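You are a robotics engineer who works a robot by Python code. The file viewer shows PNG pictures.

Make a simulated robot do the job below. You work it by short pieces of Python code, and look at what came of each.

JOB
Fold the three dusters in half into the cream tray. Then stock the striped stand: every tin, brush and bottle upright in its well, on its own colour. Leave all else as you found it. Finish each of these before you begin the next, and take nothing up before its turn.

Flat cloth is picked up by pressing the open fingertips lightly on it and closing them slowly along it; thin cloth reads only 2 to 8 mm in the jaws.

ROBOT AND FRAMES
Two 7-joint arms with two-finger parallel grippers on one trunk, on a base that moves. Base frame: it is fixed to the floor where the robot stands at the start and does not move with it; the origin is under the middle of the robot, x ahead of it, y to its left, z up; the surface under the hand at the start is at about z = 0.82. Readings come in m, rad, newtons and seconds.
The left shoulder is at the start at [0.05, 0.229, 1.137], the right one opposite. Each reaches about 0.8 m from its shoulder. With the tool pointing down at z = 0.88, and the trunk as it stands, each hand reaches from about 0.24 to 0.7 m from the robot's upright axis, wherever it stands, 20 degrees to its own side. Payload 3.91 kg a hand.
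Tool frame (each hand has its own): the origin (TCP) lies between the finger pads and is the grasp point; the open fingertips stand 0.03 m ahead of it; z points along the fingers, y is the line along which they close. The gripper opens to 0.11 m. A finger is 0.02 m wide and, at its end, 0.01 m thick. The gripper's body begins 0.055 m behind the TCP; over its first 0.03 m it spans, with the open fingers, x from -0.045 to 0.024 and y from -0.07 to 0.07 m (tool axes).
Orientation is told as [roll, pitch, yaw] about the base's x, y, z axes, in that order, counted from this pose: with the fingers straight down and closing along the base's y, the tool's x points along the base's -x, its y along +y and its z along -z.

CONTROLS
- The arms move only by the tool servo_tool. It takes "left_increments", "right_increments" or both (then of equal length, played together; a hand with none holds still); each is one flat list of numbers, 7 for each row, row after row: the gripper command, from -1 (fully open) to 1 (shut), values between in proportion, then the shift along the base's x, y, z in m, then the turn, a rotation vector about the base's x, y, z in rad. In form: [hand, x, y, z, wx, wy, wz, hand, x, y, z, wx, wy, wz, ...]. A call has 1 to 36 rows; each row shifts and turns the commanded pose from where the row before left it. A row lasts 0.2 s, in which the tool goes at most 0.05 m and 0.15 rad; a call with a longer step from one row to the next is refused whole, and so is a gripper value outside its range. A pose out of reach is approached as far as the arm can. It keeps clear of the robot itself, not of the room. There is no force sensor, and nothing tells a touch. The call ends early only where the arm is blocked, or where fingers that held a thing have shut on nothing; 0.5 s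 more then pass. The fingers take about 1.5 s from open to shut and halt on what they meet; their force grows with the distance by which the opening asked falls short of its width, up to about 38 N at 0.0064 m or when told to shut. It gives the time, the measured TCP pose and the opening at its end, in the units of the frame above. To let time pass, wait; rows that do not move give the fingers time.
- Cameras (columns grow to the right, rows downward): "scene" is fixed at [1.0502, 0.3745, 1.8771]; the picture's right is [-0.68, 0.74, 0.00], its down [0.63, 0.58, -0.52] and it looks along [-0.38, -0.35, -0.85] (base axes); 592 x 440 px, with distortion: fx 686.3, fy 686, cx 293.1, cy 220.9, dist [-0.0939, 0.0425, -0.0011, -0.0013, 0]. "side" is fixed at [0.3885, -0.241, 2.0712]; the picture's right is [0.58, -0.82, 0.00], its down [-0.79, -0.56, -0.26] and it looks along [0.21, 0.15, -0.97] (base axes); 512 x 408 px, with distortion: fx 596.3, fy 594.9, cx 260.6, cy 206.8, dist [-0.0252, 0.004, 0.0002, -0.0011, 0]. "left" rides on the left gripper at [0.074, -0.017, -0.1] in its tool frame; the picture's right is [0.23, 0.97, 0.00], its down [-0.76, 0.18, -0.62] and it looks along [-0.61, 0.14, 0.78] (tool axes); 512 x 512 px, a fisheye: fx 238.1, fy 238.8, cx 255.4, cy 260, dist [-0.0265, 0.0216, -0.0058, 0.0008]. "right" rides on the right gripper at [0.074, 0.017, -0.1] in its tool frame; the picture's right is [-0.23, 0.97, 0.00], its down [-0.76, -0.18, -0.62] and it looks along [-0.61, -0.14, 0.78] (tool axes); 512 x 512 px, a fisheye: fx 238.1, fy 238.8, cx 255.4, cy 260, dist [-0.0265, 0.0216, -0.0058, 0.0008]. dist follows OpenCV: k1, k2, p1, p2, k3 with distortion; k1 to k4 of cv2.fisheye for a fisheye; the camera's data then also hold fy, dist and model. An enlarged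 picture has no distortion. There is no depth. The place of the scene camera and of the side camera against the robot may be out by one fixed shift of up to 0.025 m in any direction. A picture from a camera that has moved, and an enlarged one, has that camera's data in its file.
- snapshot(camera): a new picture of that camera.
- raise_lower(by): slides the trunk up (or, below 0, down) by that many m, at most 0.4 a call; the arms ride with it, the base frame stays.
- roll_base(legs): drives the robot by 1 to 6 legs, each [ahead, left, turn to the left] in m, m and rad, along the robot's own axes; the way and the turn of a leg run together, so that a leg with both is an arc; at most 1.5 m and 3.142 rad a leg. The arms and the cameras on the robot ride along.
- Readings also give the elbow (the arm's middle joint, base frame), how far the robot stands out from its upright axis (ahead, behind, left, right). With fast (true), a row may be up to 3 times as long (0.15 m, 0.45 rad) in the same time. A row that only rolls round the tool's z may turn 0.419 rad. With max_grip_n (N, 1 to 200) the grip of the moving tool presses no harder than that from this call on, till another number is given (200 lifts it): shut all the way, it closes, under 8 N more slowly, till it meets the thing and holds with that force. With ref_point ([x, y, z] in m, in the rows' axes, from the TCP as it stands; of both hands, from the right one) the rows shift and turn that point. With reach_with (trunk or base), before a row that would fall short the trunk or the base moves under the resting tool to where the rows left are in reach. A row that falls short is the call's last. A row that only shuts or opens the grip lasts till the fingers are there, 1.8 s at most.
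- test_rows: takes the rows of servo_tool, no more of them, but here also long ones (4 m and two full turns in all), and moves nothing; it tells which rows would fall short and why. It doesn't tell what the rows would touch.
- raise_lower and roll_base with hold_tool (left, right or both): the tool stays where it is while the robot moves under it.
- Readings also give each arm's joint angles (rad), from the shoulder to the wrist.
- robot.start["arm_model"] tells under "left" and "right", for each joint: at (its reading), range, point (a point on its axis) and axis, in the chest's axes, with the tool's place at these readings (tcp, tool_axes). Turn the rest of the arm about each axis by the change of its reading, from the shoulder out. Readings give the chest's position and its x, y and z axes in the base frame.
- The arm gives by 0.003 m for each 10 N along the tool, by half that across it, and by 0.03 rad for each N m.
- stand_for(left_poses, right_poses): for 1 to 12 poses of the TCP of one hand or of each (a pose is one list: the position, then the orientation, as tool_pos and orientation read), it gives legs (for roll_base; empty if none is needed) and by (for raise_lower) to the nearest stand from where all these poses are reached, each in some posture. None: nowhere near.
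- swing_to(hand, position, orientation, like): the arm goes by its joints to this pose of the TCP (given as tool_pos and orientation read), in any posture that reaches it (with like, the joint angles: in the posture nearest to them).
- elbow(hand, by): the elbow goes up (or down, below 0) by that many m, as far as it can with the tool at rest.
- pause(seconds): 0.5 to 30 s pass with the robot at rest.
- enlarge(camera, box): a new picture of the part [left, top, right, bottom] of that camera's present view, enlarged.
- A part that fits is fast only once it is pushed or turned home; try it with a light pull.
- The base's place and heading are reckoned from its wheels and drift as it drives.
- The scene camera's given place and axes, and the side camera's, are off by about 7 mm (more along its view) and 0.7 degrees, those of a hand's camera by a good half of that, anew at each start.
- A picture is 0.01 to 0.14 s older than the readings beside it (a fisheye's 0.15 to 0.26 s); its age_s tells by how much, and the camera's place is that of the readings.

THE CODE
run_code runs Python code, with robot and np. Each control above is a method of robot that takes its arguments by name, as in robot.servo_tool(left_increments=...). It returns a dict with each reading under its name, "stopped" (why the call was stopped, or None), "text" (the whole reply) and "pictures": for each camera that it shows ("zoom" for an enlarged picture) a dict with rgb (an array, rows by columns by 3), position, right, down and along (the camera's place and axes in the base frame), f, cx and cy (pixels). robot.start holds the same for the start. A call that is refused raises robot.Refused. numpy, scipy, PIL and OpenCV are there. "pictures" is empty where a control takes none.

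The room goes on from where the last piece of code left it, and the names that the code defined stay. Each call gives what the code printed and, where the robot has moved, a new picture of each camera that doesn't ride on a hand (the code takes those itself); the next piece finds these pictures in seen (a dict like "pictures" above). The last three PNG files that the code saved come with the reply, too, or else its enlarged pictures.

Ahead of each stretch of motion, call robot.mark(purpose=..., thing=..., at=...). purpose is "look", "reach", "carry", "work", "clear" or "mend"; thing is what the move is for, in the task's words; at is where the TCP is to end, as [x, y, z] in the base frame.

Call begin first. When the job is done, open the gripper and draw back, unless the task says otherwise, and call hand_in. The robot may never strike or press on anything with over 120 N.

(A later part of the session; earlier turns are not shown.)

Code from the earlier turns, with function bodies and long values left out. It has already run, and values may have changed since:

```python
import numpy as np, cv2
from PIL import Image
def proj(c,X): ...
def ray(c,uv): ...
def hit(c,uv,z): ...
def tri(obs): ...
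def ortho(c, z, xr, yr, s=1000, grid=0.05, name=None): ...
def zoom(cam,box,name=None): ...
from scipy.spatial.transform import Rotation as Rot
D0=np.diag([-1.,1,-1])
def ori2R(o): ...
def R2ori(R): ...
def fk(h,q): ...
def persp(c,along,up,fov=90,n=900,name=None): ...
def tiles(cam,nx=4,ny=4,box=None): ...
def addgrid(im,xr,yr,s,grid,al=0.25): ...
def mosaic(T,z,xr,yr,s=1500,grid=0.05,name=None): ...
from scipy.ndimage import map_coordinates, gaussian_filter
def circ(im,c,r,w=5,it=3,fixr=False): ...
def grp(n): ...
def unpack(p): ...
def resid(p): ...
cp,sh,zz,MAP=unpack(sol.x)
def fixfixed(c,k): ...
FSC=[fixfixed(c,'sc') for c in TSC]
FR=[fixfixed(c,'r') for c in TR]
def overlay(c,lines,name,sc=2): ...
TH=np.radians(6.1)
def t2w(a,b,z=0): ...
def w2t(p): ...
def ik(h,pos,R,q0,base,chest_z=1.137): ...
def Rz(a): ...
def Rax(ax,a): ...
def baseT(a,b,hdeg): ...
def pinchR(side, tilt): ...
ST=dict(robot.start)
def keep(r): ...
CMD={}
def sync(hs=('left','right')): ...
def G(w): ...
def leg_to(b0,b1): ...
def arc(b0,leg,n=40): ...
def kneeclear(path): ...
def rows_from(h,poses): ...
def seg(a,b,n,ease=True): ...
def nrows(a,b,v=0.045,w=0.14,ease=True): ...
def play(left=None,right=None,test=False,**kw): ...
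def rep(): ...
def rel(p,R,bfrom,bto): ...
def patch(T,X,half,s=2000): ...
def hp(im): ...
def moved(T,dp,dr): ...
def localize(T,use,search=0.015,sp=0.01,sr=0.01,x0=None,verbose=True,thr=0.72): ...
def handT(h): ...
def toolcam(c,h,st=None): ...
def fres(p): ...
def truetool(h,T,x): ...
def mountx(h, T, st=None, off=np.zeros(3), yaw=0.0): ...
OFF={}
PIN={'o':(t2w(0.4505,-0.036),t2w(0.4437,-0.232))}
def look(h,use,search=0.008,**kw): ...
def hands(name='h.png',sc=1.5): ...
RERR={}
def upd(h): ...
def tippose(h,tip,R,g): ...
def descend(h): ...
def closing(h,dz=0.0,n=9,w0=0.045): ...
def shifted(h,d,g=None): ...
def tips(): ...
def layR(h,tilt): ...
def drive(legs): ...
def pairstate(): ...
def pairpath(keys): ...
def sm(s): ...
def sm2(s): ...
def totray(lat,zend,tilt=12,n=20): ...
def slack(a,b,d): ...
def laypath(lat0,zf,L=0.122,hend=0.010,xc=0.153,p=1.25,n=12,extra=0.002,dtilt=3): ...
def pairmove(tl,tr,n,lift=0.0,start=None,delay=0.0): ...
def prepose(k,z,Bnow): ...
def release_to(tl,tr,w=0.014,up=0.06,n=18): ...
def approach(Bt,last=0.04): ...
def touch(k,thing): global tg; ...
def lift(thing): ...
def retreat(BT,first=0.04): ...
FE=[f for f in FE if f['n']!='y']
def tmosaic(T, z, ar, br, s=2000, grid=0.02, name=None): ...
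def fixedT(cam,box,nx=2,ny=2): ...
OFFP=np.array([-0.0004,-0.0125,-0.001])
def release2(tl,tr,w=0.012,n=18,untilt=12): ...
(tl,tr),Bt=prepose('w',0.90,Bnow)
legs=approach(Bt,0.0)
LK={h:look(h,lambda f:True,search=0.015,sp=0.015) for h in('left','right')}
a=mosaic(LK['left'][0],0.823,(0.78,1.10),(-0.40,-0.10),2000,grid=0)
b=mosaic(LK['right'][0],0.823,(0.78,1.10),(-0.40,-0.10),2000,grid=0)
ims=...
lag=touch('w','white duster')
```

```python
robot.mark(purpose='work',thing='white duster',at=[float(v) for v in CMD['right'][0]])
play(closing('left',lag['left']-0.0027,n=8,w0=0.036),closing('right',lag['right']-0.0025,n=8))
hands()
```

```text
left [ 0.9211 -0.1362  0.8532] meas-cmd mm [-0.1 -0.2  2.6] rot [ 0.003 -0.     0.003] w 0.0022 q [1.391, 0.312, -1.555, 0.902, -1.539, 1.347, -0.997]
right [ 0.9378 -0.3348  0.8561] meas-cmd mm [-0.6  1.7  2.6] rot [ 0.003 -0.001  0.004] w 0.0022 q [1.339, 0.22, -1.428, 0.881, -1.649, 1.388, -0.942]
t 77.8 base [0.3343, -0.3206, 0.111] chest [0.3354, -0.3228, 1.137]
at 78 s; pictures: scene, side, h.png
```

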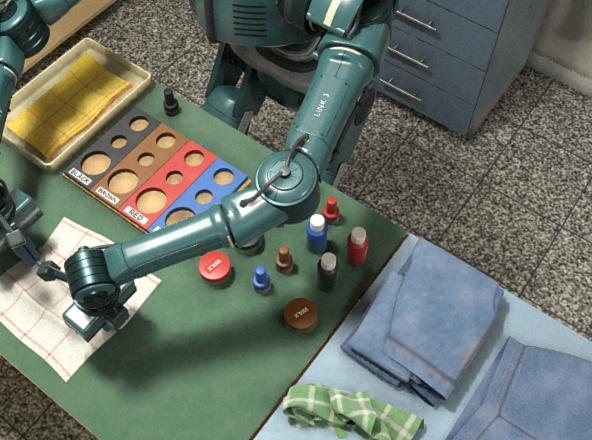

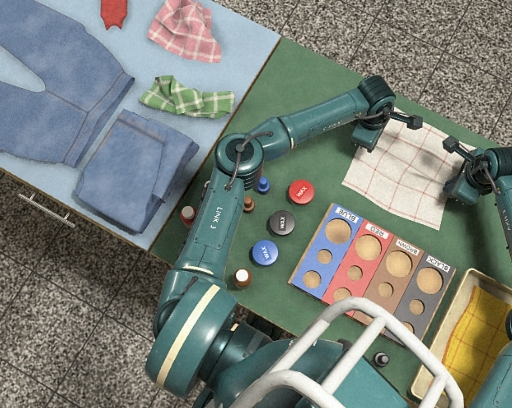

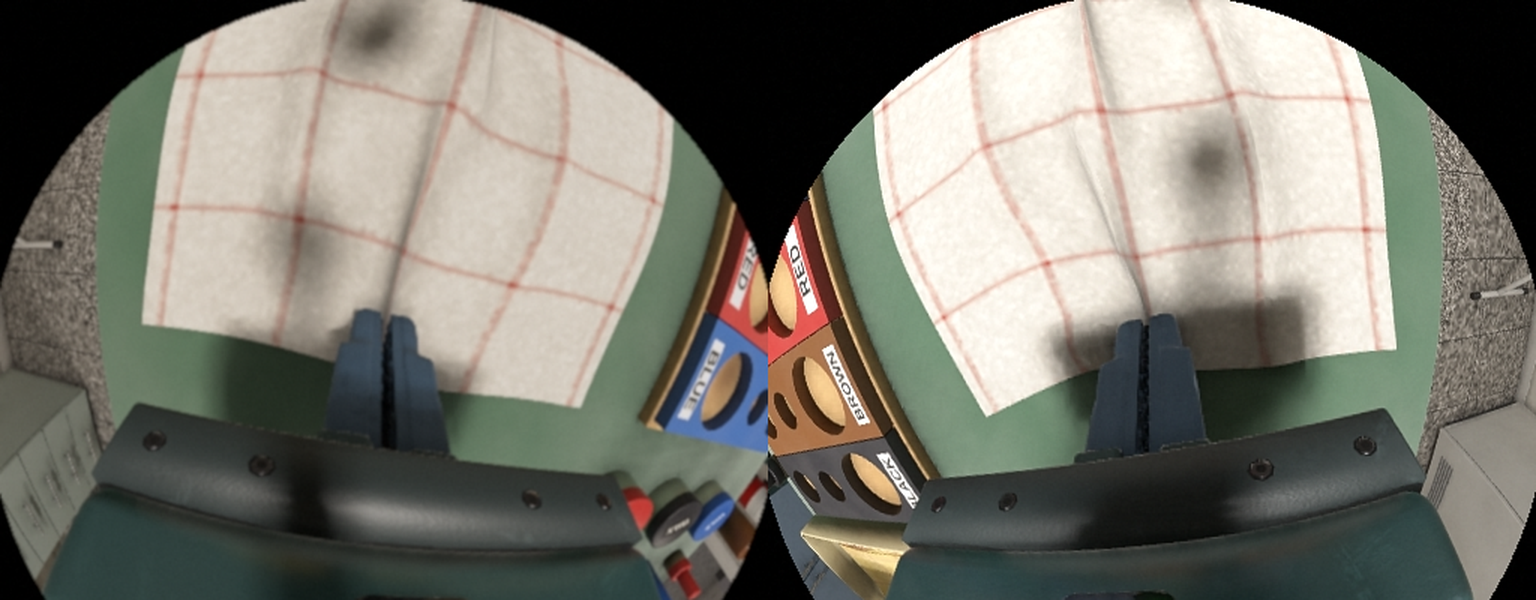

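```python
ok=lift('white duster'); print(ok); hands()
zs=fixfixed(zoom('side',[350,80,500,200],'a.png'),'sd')
zc=fixfixed(zoom('scene',[0,190,180,380],'b.png'),'sc')
```

```text
left [ 0.9094 -0.137   1.0253] meas-cmd mm [ 0.1  0.3 -0.3] rot [0.005 0.004 0.002] w 0.0022 q [1.66, 0.365, -1.466, 1.025, -1.44, 1.637, -0.892]
right [ 0.9258 -0.3375  1.0294] meas-cmd mm [-0.7  0.3  0.9] rot [-0.001 -0.003  0.004] w 0.0022 q [1.606, 0.265, -1.337, 1.002, -1.534, 1.674, -0.827]
t 80.2 base [0.3343, -0.3206, 0.111] chest [0.3364, -0.3228, 1.1369]
True
at 81 s; pictures: scene, side, h.png, a.png, b.png
```

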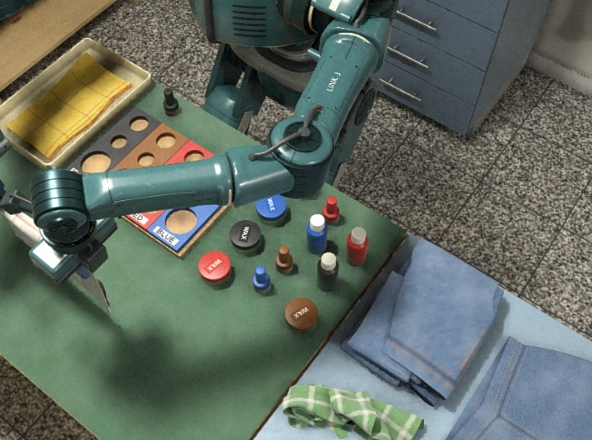

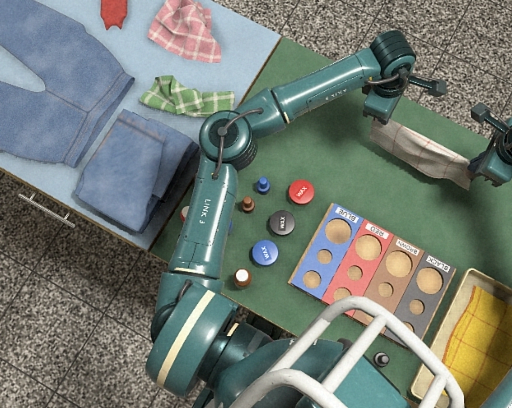

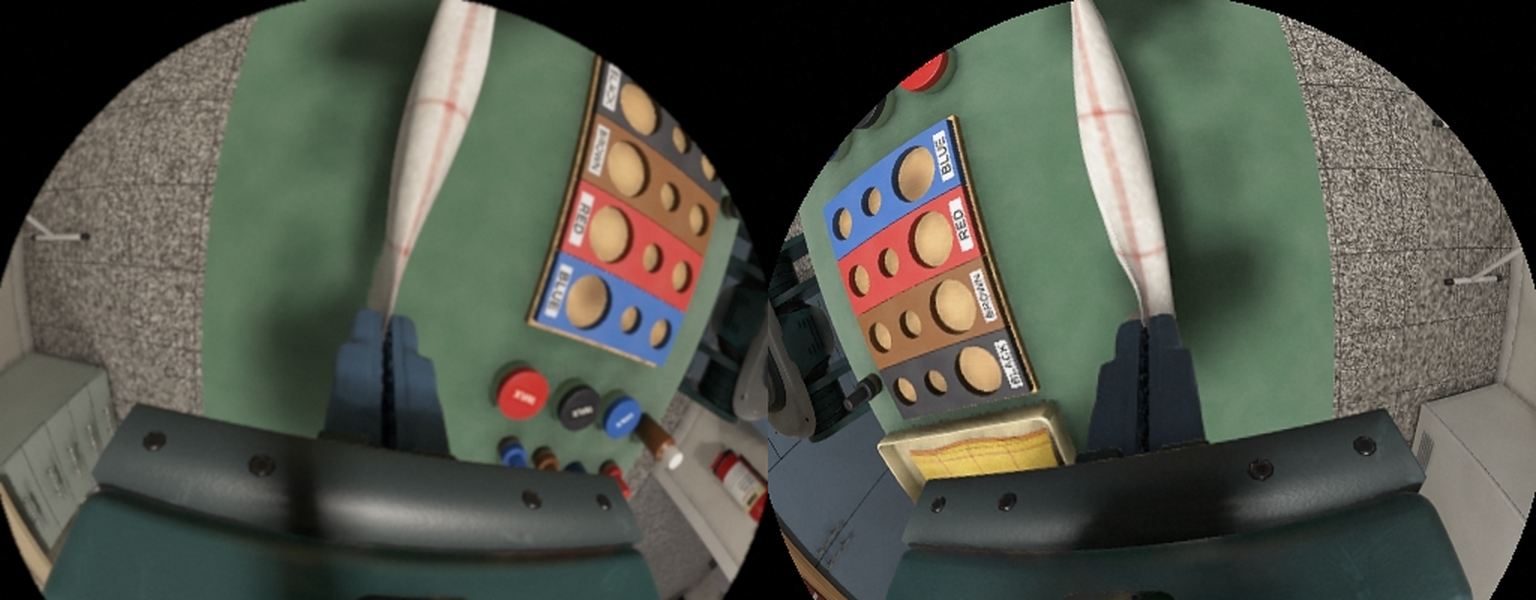

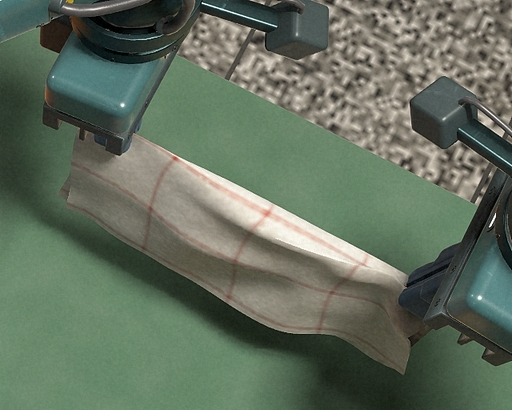

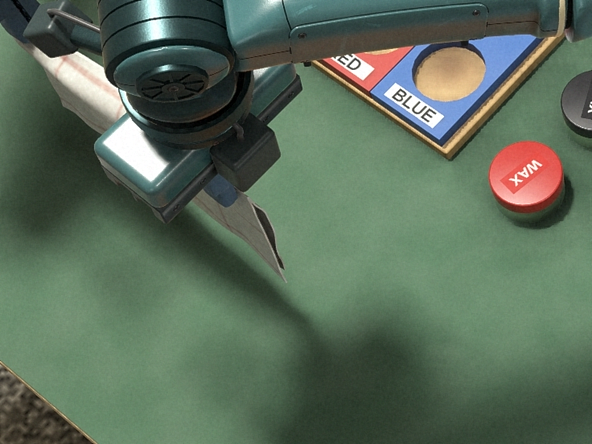

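```python
BT=baseT(-0.285,-0.65,0)
legs=retreat(BT,0.0)
robot.mark(purpose='carry',thing='white duster',at=[float(v) for v in t2w(0.249,-0.63,1.0)])
drive(legs)
FE=[f for f in FE if f['n']!='w']
a,b=slack(*totray(-0.632,0.992,n=20),0.0003)
r=play(a,b,test=True)
if 'every row' in r['text'] and not ST['stopped']:
    play(a,b)
    OFF['right']=OFFP.copy(); LK['right']=look('right',lambda f:True,search=0.005)
    hands(); zc=fixfixed(zoom('scene',[0,20,200,200],'a.png'),'sc')
```

```text
[[-0.12930732041917004, -0.2417002922359916, -0.0045349156283459036]] 0.026635141145897528
left [ 0.8115 -0.3838  1.0256] meas-cmd mm [0. 0. 0.] rot [0. 0. 0.] w 0.0022 q [1.66, 0.365, -1.466, 1.023, -1.44, 1.635, -0.892]
right [ 0.8286 -0.5834  1.0285] meas-cmd mm [0. 0. 0.] rot [0. 0. 0.] w 0.0022 q [1.604, 0.264, -1.339, 0.998, -1.534, 1.672, -0.829]
t 83.7 base [0.2375, -0.5683, 0.104] chest [0.2383, -0.5694, 1.137]
base table [-0.279 -0.644] -0.1
every row is in reach
left [ 0.5677 -0.5146  1.0203] meas-cmd mm [ 0.  -0.  -0.2] rot [-0.001 -0.001  0.004] w 0.0022 q [1.827, 0.223, -1.567, 2.012, -1.436, 1.752, 1.789]
right [ 0.7665 -0.493   1.0232] meas-cmd mm [ 0.3  0.1 -0.2] rot [-0.001 -0.002 -0.004] w 0.0018 q [1.58, 0.052, -1.304, 0.927, -1.456, 1.754, -2.276]
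t 88.2 base [0.2374, -0.5685, 0.104] chest [0.2384, -0.5696, 1.1366]
too few 1
right true-told mm [ -0.4 -12.5  -1. ] rot mrad [-0. -0. -0.] tip [ 0.2481 -0.6319  0.9933]
at 89 s; pictures: scene, side, h.png, a.png
```

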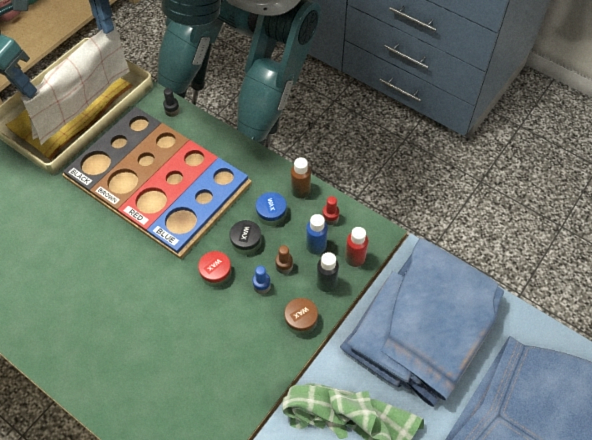

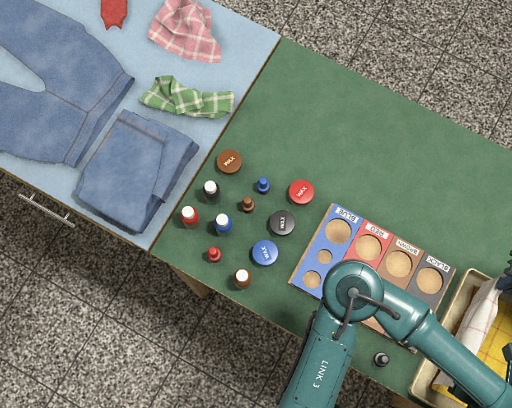

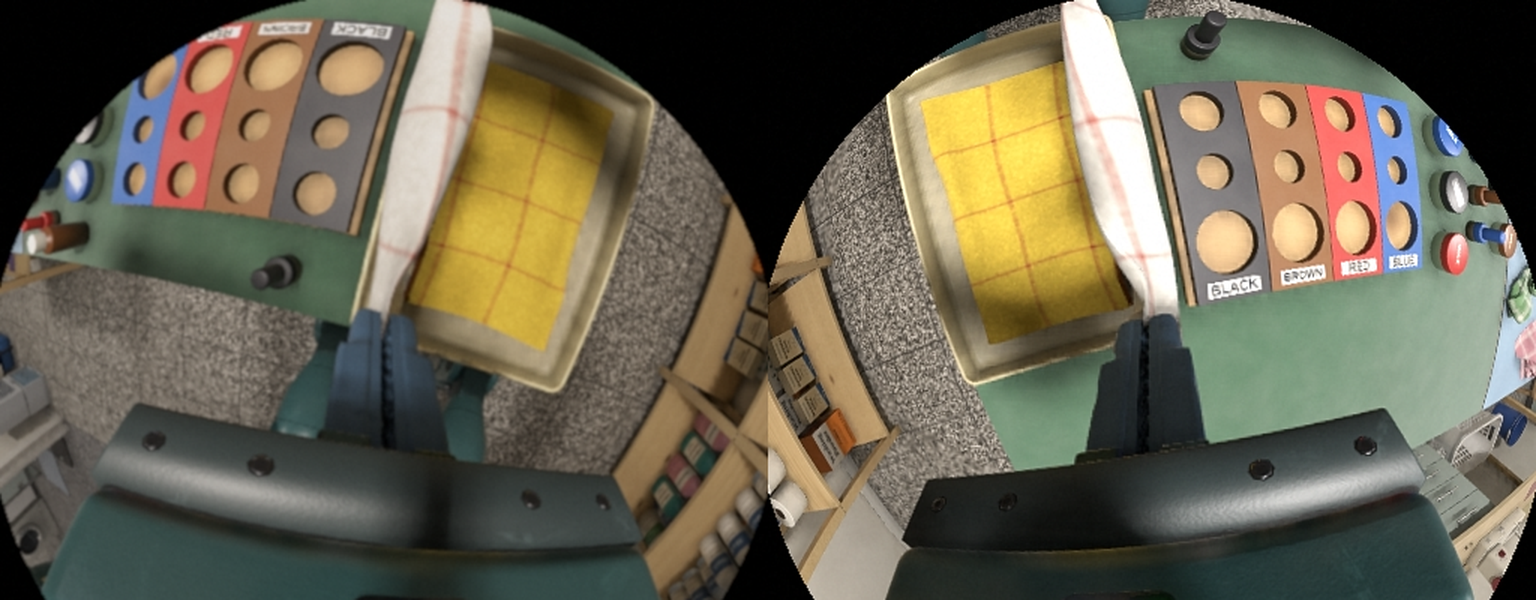

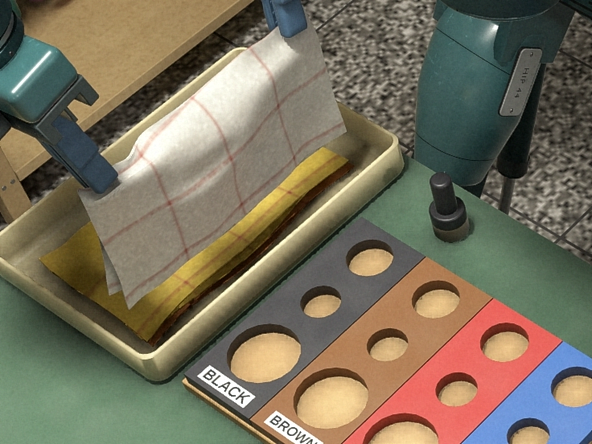

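```python
def ringscore(p,r,s=2000):
    f=gaussian_filter(np.log(p.astype(float)+15),(1,1,0)); gy,gx=np.gradient(f,axis=(0,1))
    n=int(np.ceil(r*s))+2; yy,xx=np.mgrid[-n:n+1,-n:n+1]; rr=np.hypot(xx,yy)+1e-9; k=np.exp(-(rr-r*s)**2/2); k/=k.sum()
    c2=(xx**2-yy**2)/rr**2; s2=2*xx*yy/rr**2
    A=(gx**2).sum(2); Bq=(gy**2).sum(2); C=(gx*gy).sum(2); m=np.sqrt(A+Bq)+1e-6; w=np.minimum(m,0.12)/m**2
    mt=lambda im,kk: cv2.matchTemplate(im.astype(np.float32),kk.astype(np.float32),cv2.TM_CCORR)
    return mt((A-Bq)*w,k*c2)+mt(2*C*w,k*s2)
def coarse(T,x0,search=0.012):
    Tm=moved(T,x0[:3],x0[3:]); tot=0
    for f in FE:
        if 'r' not in f: continue
        n=int(np.ceil(f['r']*2000))+2; m=int(search*2000)
        p=patch(Tm,f['X'],(n+m)/2000)
        if (p.max(2)==0).mean()>0.1 or np.linalg.norm((f['X']-Tm[0]['position'])[:2])>1.6*(Tm[0]['position'][2]-0.845): continue
        tot=tot+ringscore(p,f['r'])
    if np.isscalar(tot): return x0
    v,u=np.unravel_index(tot.argmax(),tot.shape); c=(tot.shape[0]-1)/2
    x=x0.copy(); x[:2]+=np.array([v-c,u-c])/2000; return x
def lookw(h,search=0.012,T=None,use=lambda f:True,**kw):
    T=T or handT(h); x0=coarse(T,mountx(h,T,off=OFF[h]),search); x,sd=localize(T,use,search=0.005,x0=x0,**kw)
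    p,R=truetool(h,T,x); e=Rot.from_matrix(R@ori2R(ST[h+'_orientation']).T).as_rotvec()
    print(h,'true-told mm',((p-ST[h+'_tool_pos'])*1000).round(1),'rot mrad',(e*1000).round(1),'tip',w2t(p+0.03*R[:,2]).round(4))
    return moved(T,x[:3],x[3:]),p,R
OFF['left']=OFFP.copy()
LK={h:lookw(h,sr=0.005) for h in('left','right')}
print(w2t(hit(zc,(128,309),0.87)).round(4),w2t(hit(zc,(109,295),0.87)).round(4),w2t(hit(zc,(346,132),0.87)).round(4))
zoom('scene',[10,60,90,140],'a.png');
```

```text
n 12 med err mm 0.16 dp mm [  0.  -19.3   0.5] dr mrad [-6.4 -8.8 -8.9] sd [1.6 0.9 1.6 3.9 4.5 2.1]
left true-told mm [  2.9 -17.6   2. ] rot mrad [ -6.1 -10.4  -6.1] tip [ 0.0614 -0.6377  0.9933]
n 12 med err mm 0.1 dp mm [ -0.1 -17.8  -2.4] dr mrad [-0.5 -1.2 -6.1] sd [1.2 0.7 1.3 3.1 3.3 1.8]
right true-told mm [  0.4 -17.9  -2.1] rot mrad [-0.7 -0.4 -6.7] tip [ 0.2483 -0.6374  0.9922]
[ 0.274 -0.638  0.87 ] [ 0.2733 -0.66    0.87  ] [ 0.0399 -0.6321  0.87  ]
at 89 s; pictures: a.png
```

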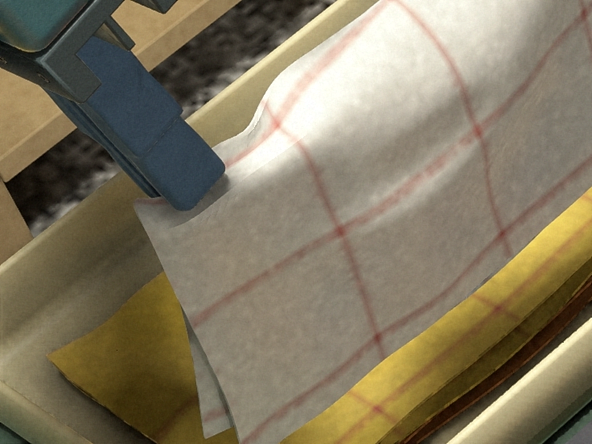

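```python
OFFP=np.array([0.0015,-0.0178,0.0])
a,b=slack(*laypath(-0.627,0.834,L=0.122,hend=0.014,xc=0.154,dtilt=12),-0.0005)
r=play(a,b,test=True)
if 'every row' in r['text']:
    robot.mark(purpose='work',thing='white duster',at=[float(v) for v in b[-1][0]])
    play(a,b); hands(); zc=fixfixed(zoom('scene',[0,30,170,170],'a.png'),'sc')
```

```text
every row is in reach
left [ 0.5792 -0.6338  0.8736] meas-cmd mm [-0.4 -0.4  0. ] rot [-0.003 -0.001  0.001] w 0.0022 q [1.576, -0.33, -1.869, 1.44, -1.607, 1.709, 1.766]
right [ 0.7794 -0.6117  0.8762] meas-cmd mm [ 0.3  0.1 -0.4] rot [-0.002  0.002  0.   ] w 0.0018 q [1.243, 0.454, -1.281, 1.182, -1.463, 1.484, -2.546]
t 91.9 base [0.2374, -0.5685, 0.104] chest [0.2384, -0.5696, 1.1366]
at 92 s; pictures: scene, side, h.png, a.png
```

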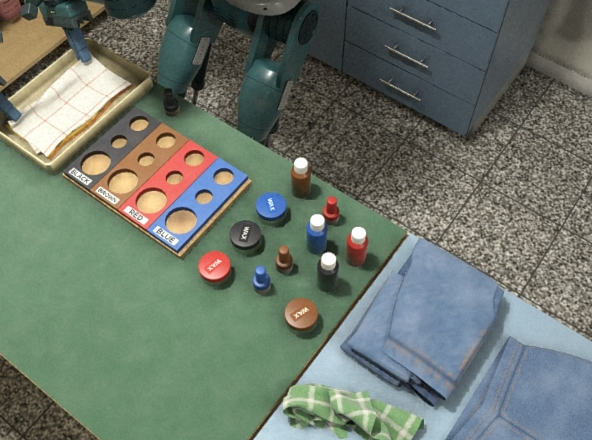

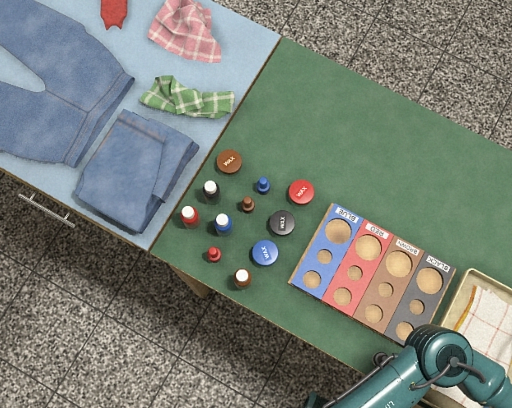

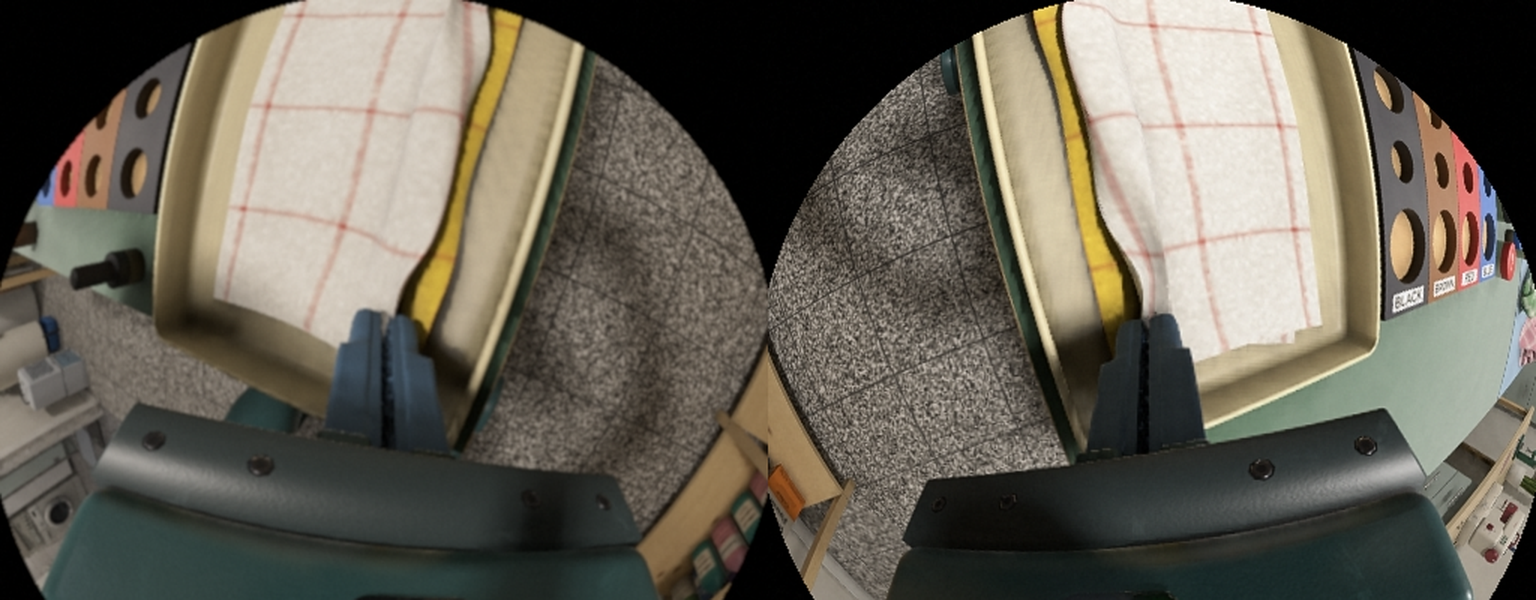

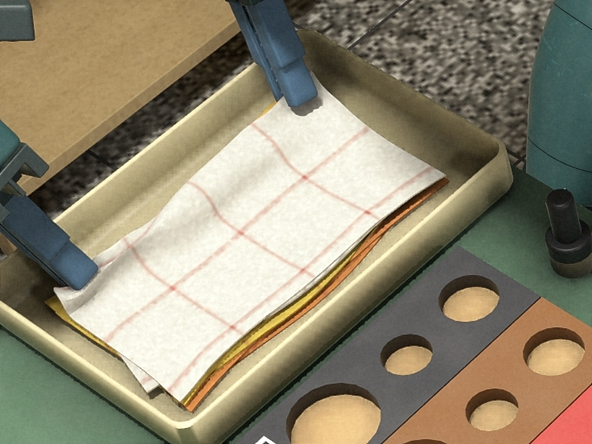

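```python
IT={n:w2t(X) for n,X in MAP.items() if n[:3] in('tin','bot','br_')}
WL={n:w2t(X) for n,X in MAP.items() if n[:3] in('wt_','wr_','wb_')}
for n,v in {**IT,**WL}.items(): print(n,v.round(4))
def sideview(T,X,name=None,hw=0.045,zr=(0.805,0.925),s=4000):
    # view on the upright plane through X that faces the camera
    C=T[0]['position']; d=np.r_[(X-C)[:2],0]; d/=np.linalg.norm(d); rt=np.array([d[1],-d[0],0])
    Rt=np.array([[0,0,1.],-rt,-d]); o=np.r_[X[:2],0]; TT=[]
    for c in T:
        c=dict(c); c['position']=Rt@(c['position']-o)
        for a in('right','down','along'): c[a]=Rt@c[a]
        TT.append(c)
    return mosaic(TT,0,zr,(-hw,hw),s,0.01)
ims=[sideview(FSC,MAP[n],hw=0.04) for n in('tin_red','bot_brown','br_blue','br_black')]
ims2=[sideview(FR,MAP[n],hw=0.04) for n in('tin_brown','bot_red','br_red','br_black')]
Image.fromarray(np.vstack([np.hstack(ims),np.hstack(ims2)])).save('a.png')
ims=[np.hstack([tmosaic(T,z,(0.085,0.27),(-0.44,-0.29),2000,0.02) for z in(0.827,0.831)]) for T in(FSC,FR)]
Image.fromarray(np.hstack(ims)).save('b.png')
```

```text
bot_black [ 0.1711 -0.0568  0.9083]
bot_blue [ 0.1224 -0.1135  0.9083]
bot_brown [ 0.0435 -0.2049  0.9083]
bot_red [ 0.1022 -0.0448  0.9083]
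br_black [ 0.0386 -0.5237  0.883 ]
br_blue [ 0.2416 -0.1414  0.883 ]
br_brown [ 0.1885 -0.1336  0.883 ]
br_red [ 0.0606 -0.1257  0.883 ]
tin_black [ 0.1888 -0.2173  0.852 ]
tin_blue [ 0.1152 -0.2174  0.852 ]
tin_brown [ 0.2526 -0.0511  0.852 ]
tin_red [ 0.2686 -0.2205  0.852 ]
wb_black [ 0.1141 -0.543   0.845 ]
wb_blue [ 0.1141 -0.3287  0.845 ]
wb_brown [ 0.1142 -0.4716  0.845 ]
wb_red [ 0.1141 -0.4002  0.845 ]
wr_black [ 0.1697 -0.543   0.845 ]
wr_blue [ 0.1698 -0.3288  0.845 ]
wr_brown [ 0.1697 -0.4717  0.845 ]
wr_red [ 0.1697 -0.4003  0.845 ]
wt_black [ 0.2321 -0.543   0.845 ]
wt_blue [ 0.2323 -0.3288  0.845 ]
wt_brown [ 0.2322 -0.4717  0.845 ]
wt_red [ 0.2323 -0.4003  0.845 ]
at 92 s; pictures: a.png, b.png
```

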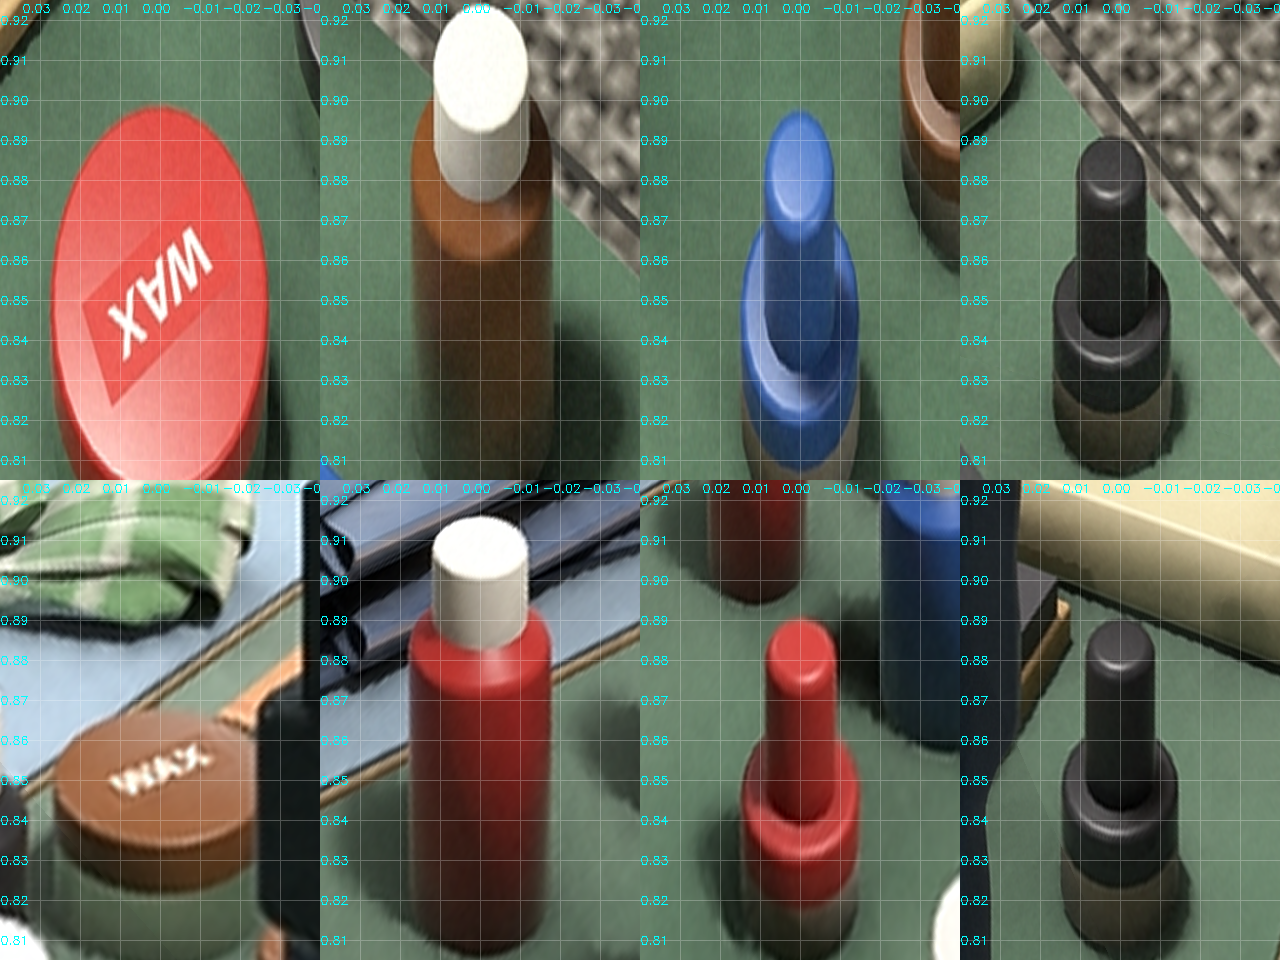

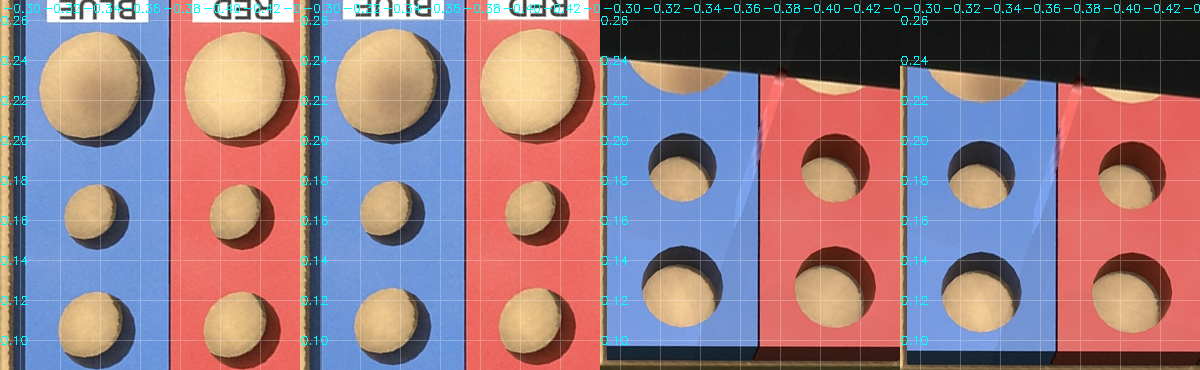

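```python
BS=baseT(-0.27,-0.20,10); BS[:2]-=OFFP[:2]
Bnow=np.array(ST['robot x, y, heading'])
RG=Rz(TH-np.radians(30))@D0
for n,p in (('tin_brown',(0.2526,-0.0511,0.868)),('bot_red',(0.102,-0.045,0.89)),('bot_brown',(0.0435,-0.205,0.89)),('br_black',(0.0386,-0.5237,0.887)),('wb_black',(0.114,-0.543,0.9)),('wt_black',(0.232,-0.543,0.88))):
    q,e,_=ik('right',t2w(*p)-OFFP,RG,np.array([1.5,0.4,-1.45,1.5,-1.55,1.5,-1.6]),BS); print(n,q.round(2),round(e,4))
tr=rel(t2w(0.1888,-0.2173,0.965)-OFFP,RG,BS,Bnow)+[G(0.066)]
tl=rel(np.array([0.38,0.36,1.04]),Rz(np.radians(75))@D0,np.zeros(3),Bnow)+[G(0.02)]
c0,a0,u=pairstate(); zt=(CMD['left'][1][:,2]+CMD['right'][1][:,2])/2; zt/=np.linalg.norm(zt)
keys=[(c0,0,0),(c0,0,0),(c0-0.008*zt,0,-np.radians(3)),(c0-0.016*zt+[0,0,0.003],0,-np.radians(6)),(c0-0.018*zt+[0,0,0.022],0,-np.radians(10)),(c0-0.016*zt+[0,0,0.05],0,-np.radians(14))]
pa,pb=pairpath(keys)
for q in pa+pb: q[2]=G(0.012)
a=seg(pa[-1],tl,20); b=seg(pb[-1],tr,20)
for i in range(20):
    s=(i+1)/20; a[i][0][2]=pa[-1][0][2]+(tl[0][2]-pa[-1][0][2])*np.sin(min(1,s*2)*np.pi/2)
a=pa+a; b=pb+b
print('min cam gap',min(np.linalg.norm((x[0]+x[1]@[0.087,0,-0.11])-(y[0]+y[1]@[0.087,0,-0.11])) for x,y in zip(a,b)))
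r=play(a,b,test=True)
if 'every row' in r['text']:
    robot.mark(purpose='clear',thing='white duster',at=[float(v) for v in b[-1][0]])
    play(a,b); hands(); zoom('scene',[0,30,170,170],'a.png')
```

```text
tin_brown [ 1.42 -0.11 -1.59  0.84 -1.68  1.47 -1.49] 0.0
bot_red [ 1.43  0.   -1.6   1.51 -1.71  1.53 -0.93] 0.0
bot_brown [ 1.38  0.5  -1.59  2.19 -1.78  1.58 -0.75] 0.0
br_black [ 1.34  1.78 -1.63  2.43 -1.75  1.35 -1.78] 0.0
wb_black [ 1.39  1.62 -1.56  2.15 -1.66  1.42 -1.9 ] 0.0
wt_black [ 1.38  1.29 -1.55  1.68 -1.64  1.42 -2.05] 0.0
min cam gap 0.06445114284534988
every row is in reach
left [ 0.5783 -0.1706  1.0405] meas-cmd mm [0.3 0.4 0.5] rot [0.    0.003 0.001] w 0.0212 q [1.682, 1.328, -1.384, 1.981, -1.422, 1.833, -1.159]
right [ 0.6939 -0.6178  0.965 ] meas-cmd mm [0.1 0.3 0. ] rot [-0.002  0.001  0.001] w 0.0648 q [1.468, 0.527, -1.384, 1.758, -1.634, 1.721, -1.223]
t 98.0 base [0.2374, -0.5685, 0.104] chest [0.2383, -0.5695, 1.1367]
at 98 s; pictures: scene, side, h.png, a.png
```

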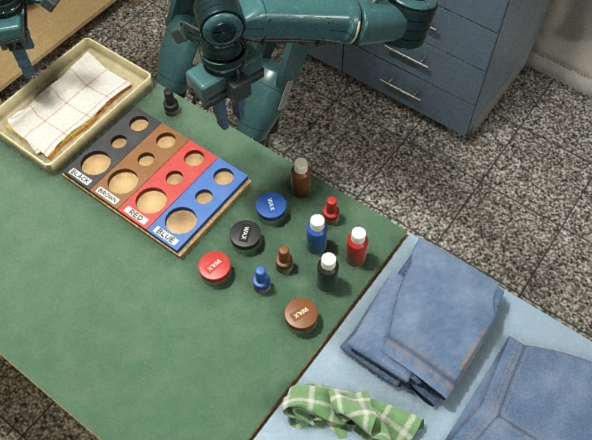

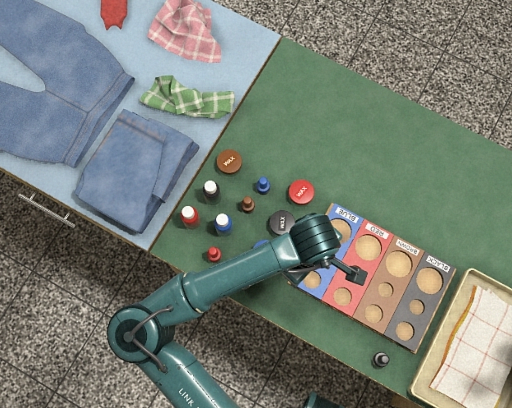

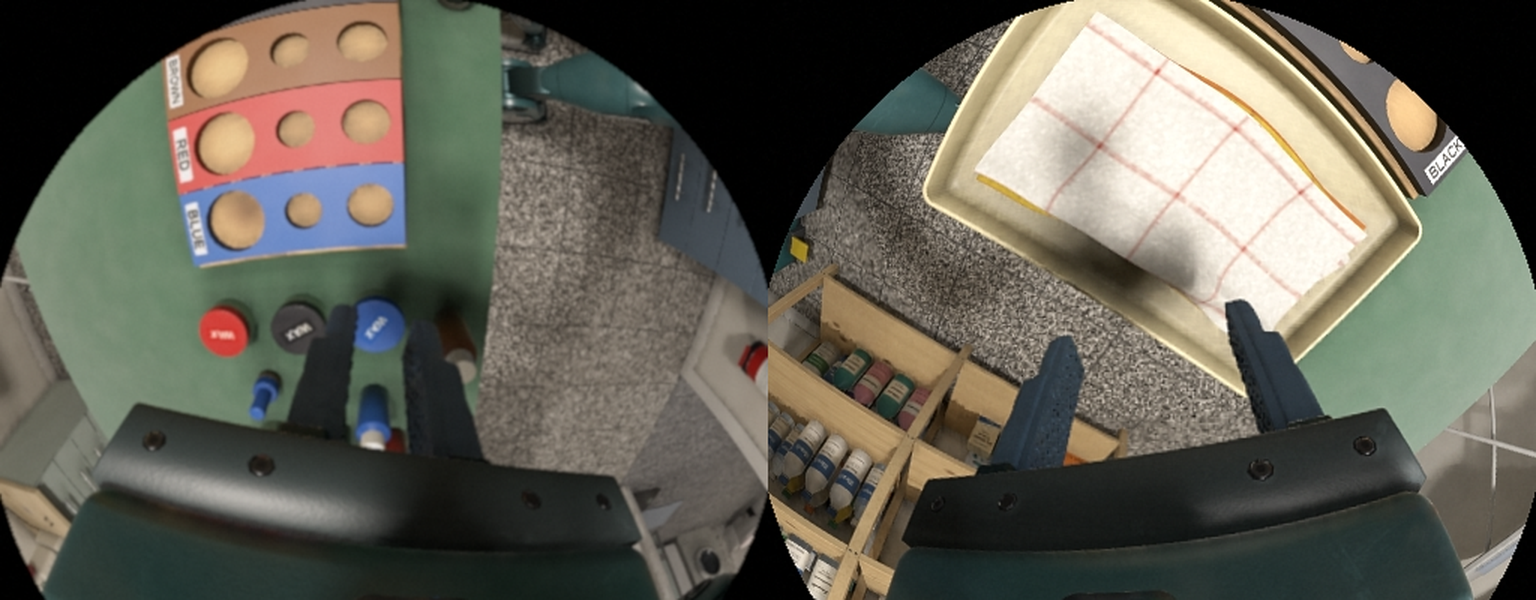

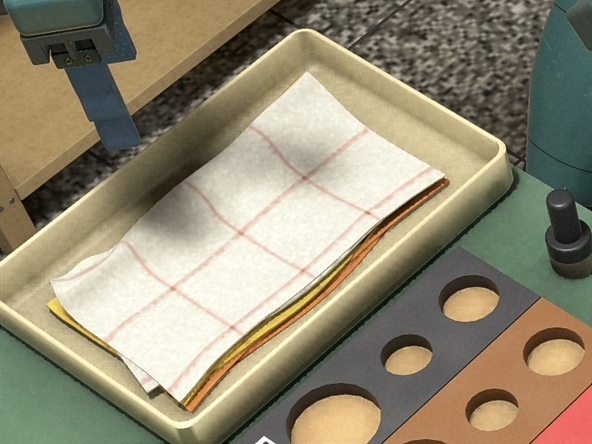

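```python
OFF['right']=OFFP.copy()
T=handT('right'); x0=mountx('right',T,off=OFFP); TRn=moved(T,x0[:3],x0[3:])
TS=fixedT('scene',[0,30,170,180],3,3); TD=fixedT('side',[400,260,512,408],2,2)
ims=[tmosaic(t,0.84,(0,0.32),(-0.81,-0.59),2200) for t in(TS,TD,TRn)]
Image.fromarray(np.hstack(ims)).save('a.png')
zoom('scene',[0,95,80,165],'b.png');
```

```text
at 98 s; pictures: a.png, b.png
```

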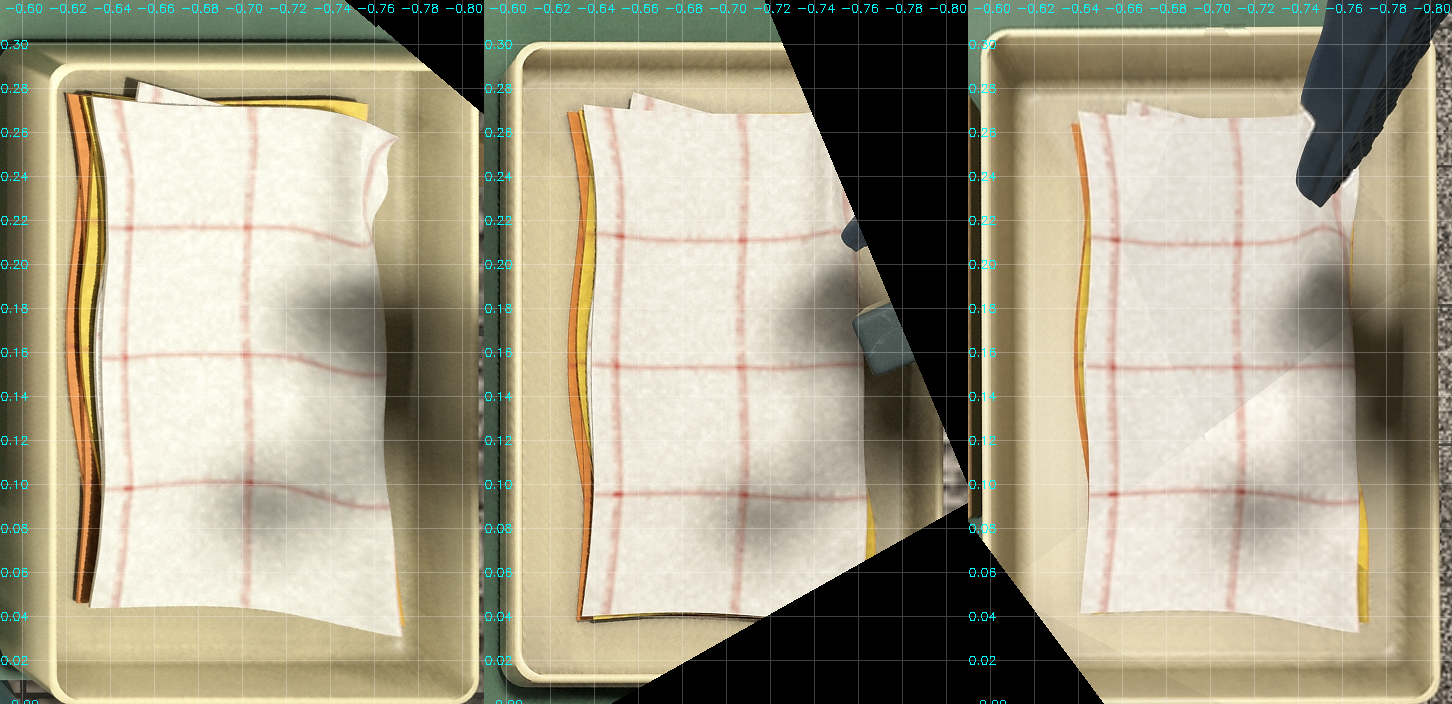

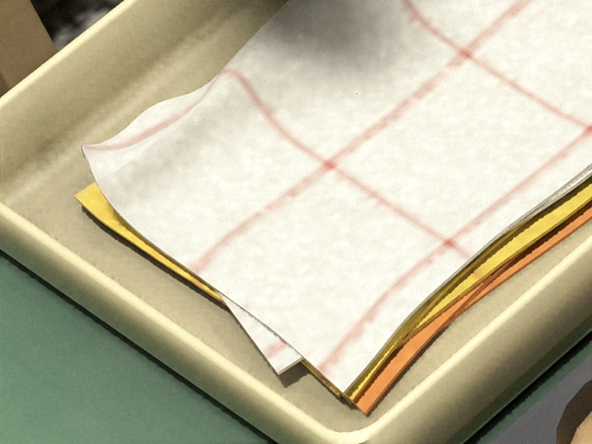

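```python
OFF['right']=np.array([0.003,-0.0145,-0.002]); RERR['right']=Rot.from_rotvec([-0.002,-0.005,-0.004]).as_matrix()
def tp_r(a,b,z,w,R=None): return tippose('right',t2w(a,b,z),RG if R is None else R,G(w))
Rs=CMD['right'][1]
p1=tp_r(0.248,-0.726,0.865,0.003,Rs); p2=tp_r(0.248,-0.726,0.8355,0.003,Rs); p3=tp_r(0.248,-0.740,0.8355,0.003,Rs)
robot.mark(purpose='work',thing='white duster',at=[float(v) for v in p3[0]])
play(None,seg(CMD['right'],p1,6)+seg(p1,p2,3)+seg(p2,p3,4))
TS=fixedT('scene',[0,30,170,180],2,2); TD=fixedT('side',[400,260,512,408],1,2)
ims=[tmosaic(t,0.835,(0,0.32),(-0.81,-0.59),2200) for t in(TS,TD)]
Image.fromarray(np.hstack(ims)).save('a.png'); zoom('scene',[0,95,80,165],'b.png'); hands()
```

```text
left [ 0.5784 -0.1709  1.0405] meas-cmd mm [0.4 0.1 0.5] rot [0.    0.003 0.002] w 0.0212 q [1.682, 1.328, -1.384, 1.981, -1.422, 1.833, -1.157]
right [ 0.7687 -0.593   0.8672] meas-cmd mm [ 0.2  0.3 -0.3] rot [ 0.004 -0.003 -0.001] w 0.0022 q [1.349, 0.354, -1.482, 1.335, -1.772, 1.531, -1.468]
t 100.9 base [0.2374, -0.5685, 0.104] chest [0.2383, -0.5696, 1.1367]
at 101 s; pictures: scene, side, a.png, b.png, h.png
```

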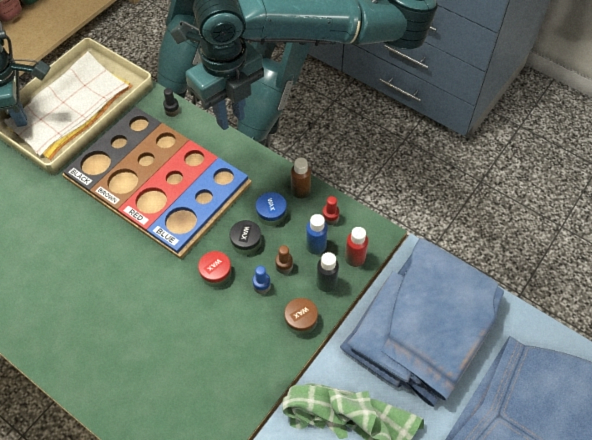

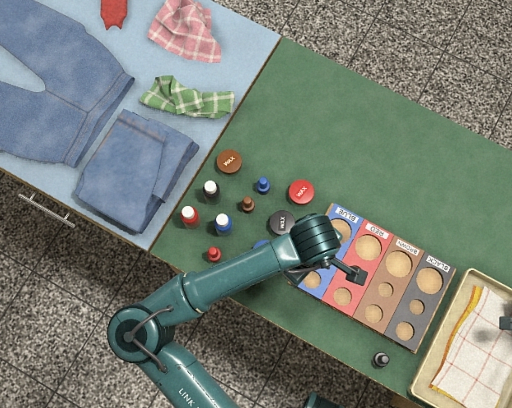

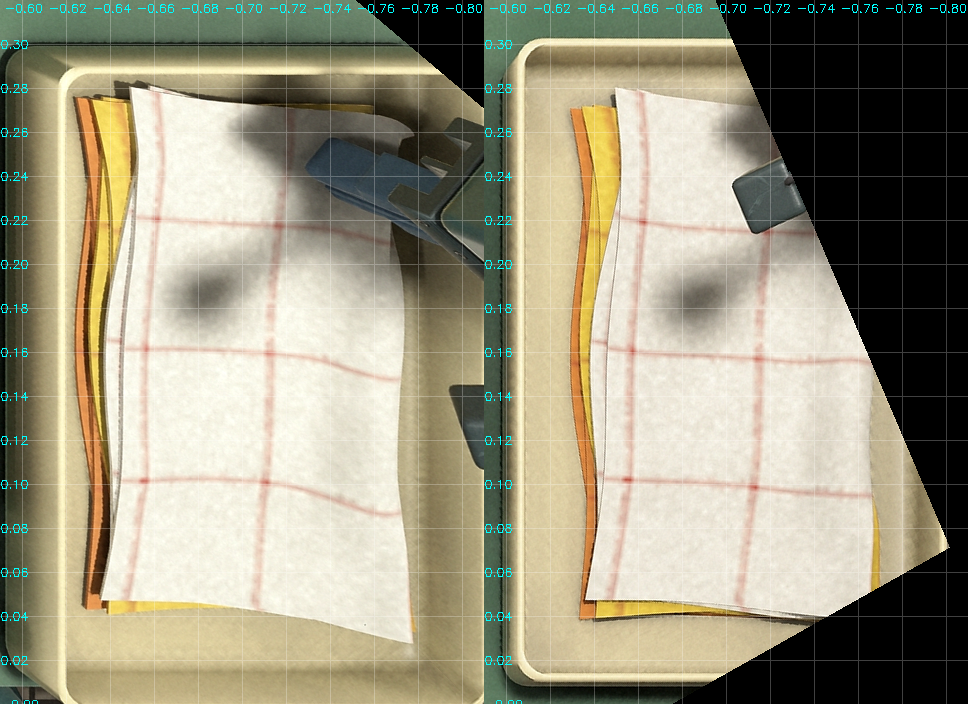

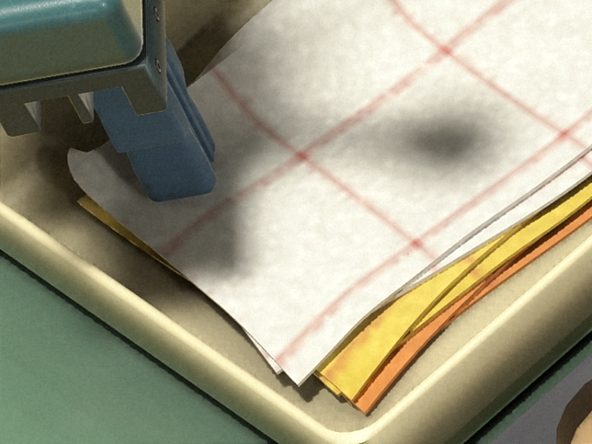

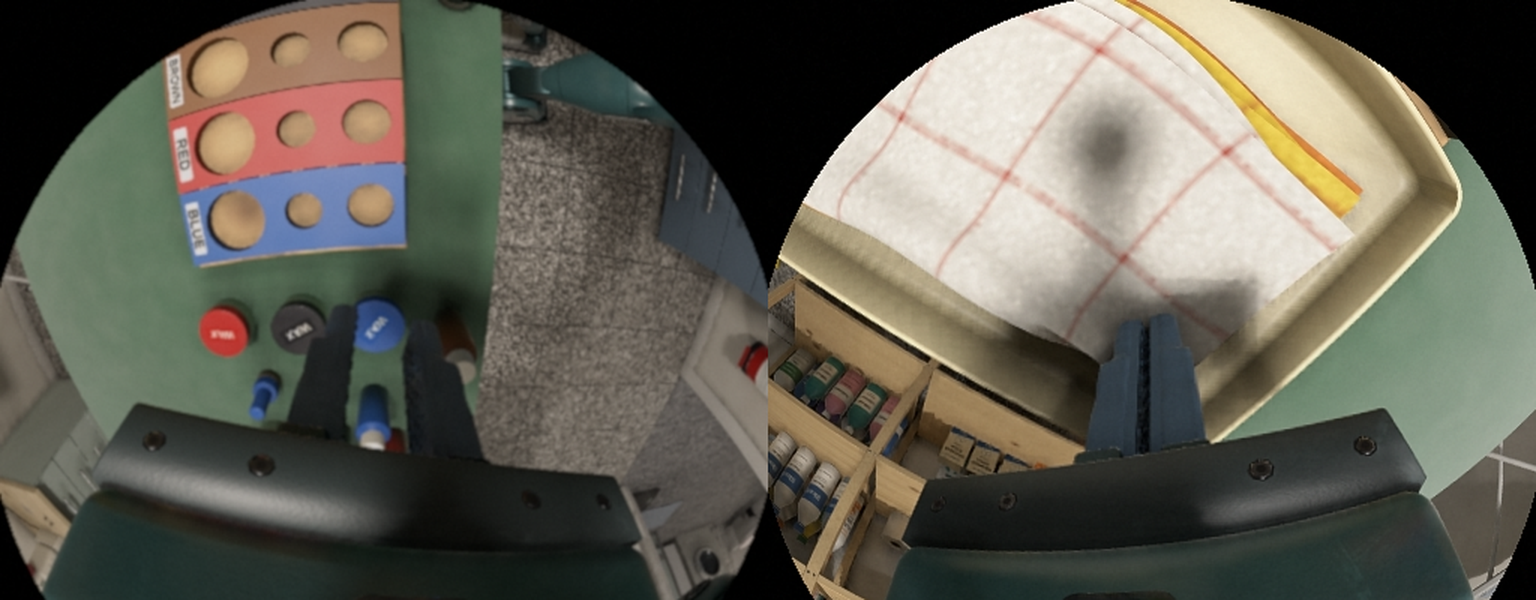

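```python
up=shifted('right',[0,0,0.03])
robot.mark(purpose='clear',thing='white duster',at=[float(v) for v in tr[0]])
tr[2]=G(0.068)
play(None,seg(CMD['right'],up,2,False)+seg(up,tr,5))
TS=fixedT('scene',[0,30,170,180],2,2); TD=fixedT('side',[400,260,512,408],1,2)
ims=[tmosaic(t,0.835,(0,0.32),(-0.81,-0.59),2200) for t in(TS,TD)]
Image.fromarray(np.hstack(ims)).save('a.png'); zoom('scene',[0,40,150,165],'b.png');
```

```text
left [ 0.5785 -0.1709  1.0405] meas-cmd mm [0.5 0.1 0.5] rot [0.    0.003 0.002] w 0.0212 q [1.682, 1.328, -1.384, 1.981, -1.422, 1.833, -1.157]
right [ 0.6937 -0.6182  0.9654] meas-cmd mm [-0.1 -0.1  0.4] rot [-0.    -0.002  0.006] w 0.0684 q [1.471, 0.531, -1.388, 1.765, -1.634, 1.717, -1.225]
t 102.8 base [0.2374, -0.5685, 0.104] chest [0.2384, -0.5696, 1.1367]
at 103 s; pictures: scene, side, a.png, b.png
```

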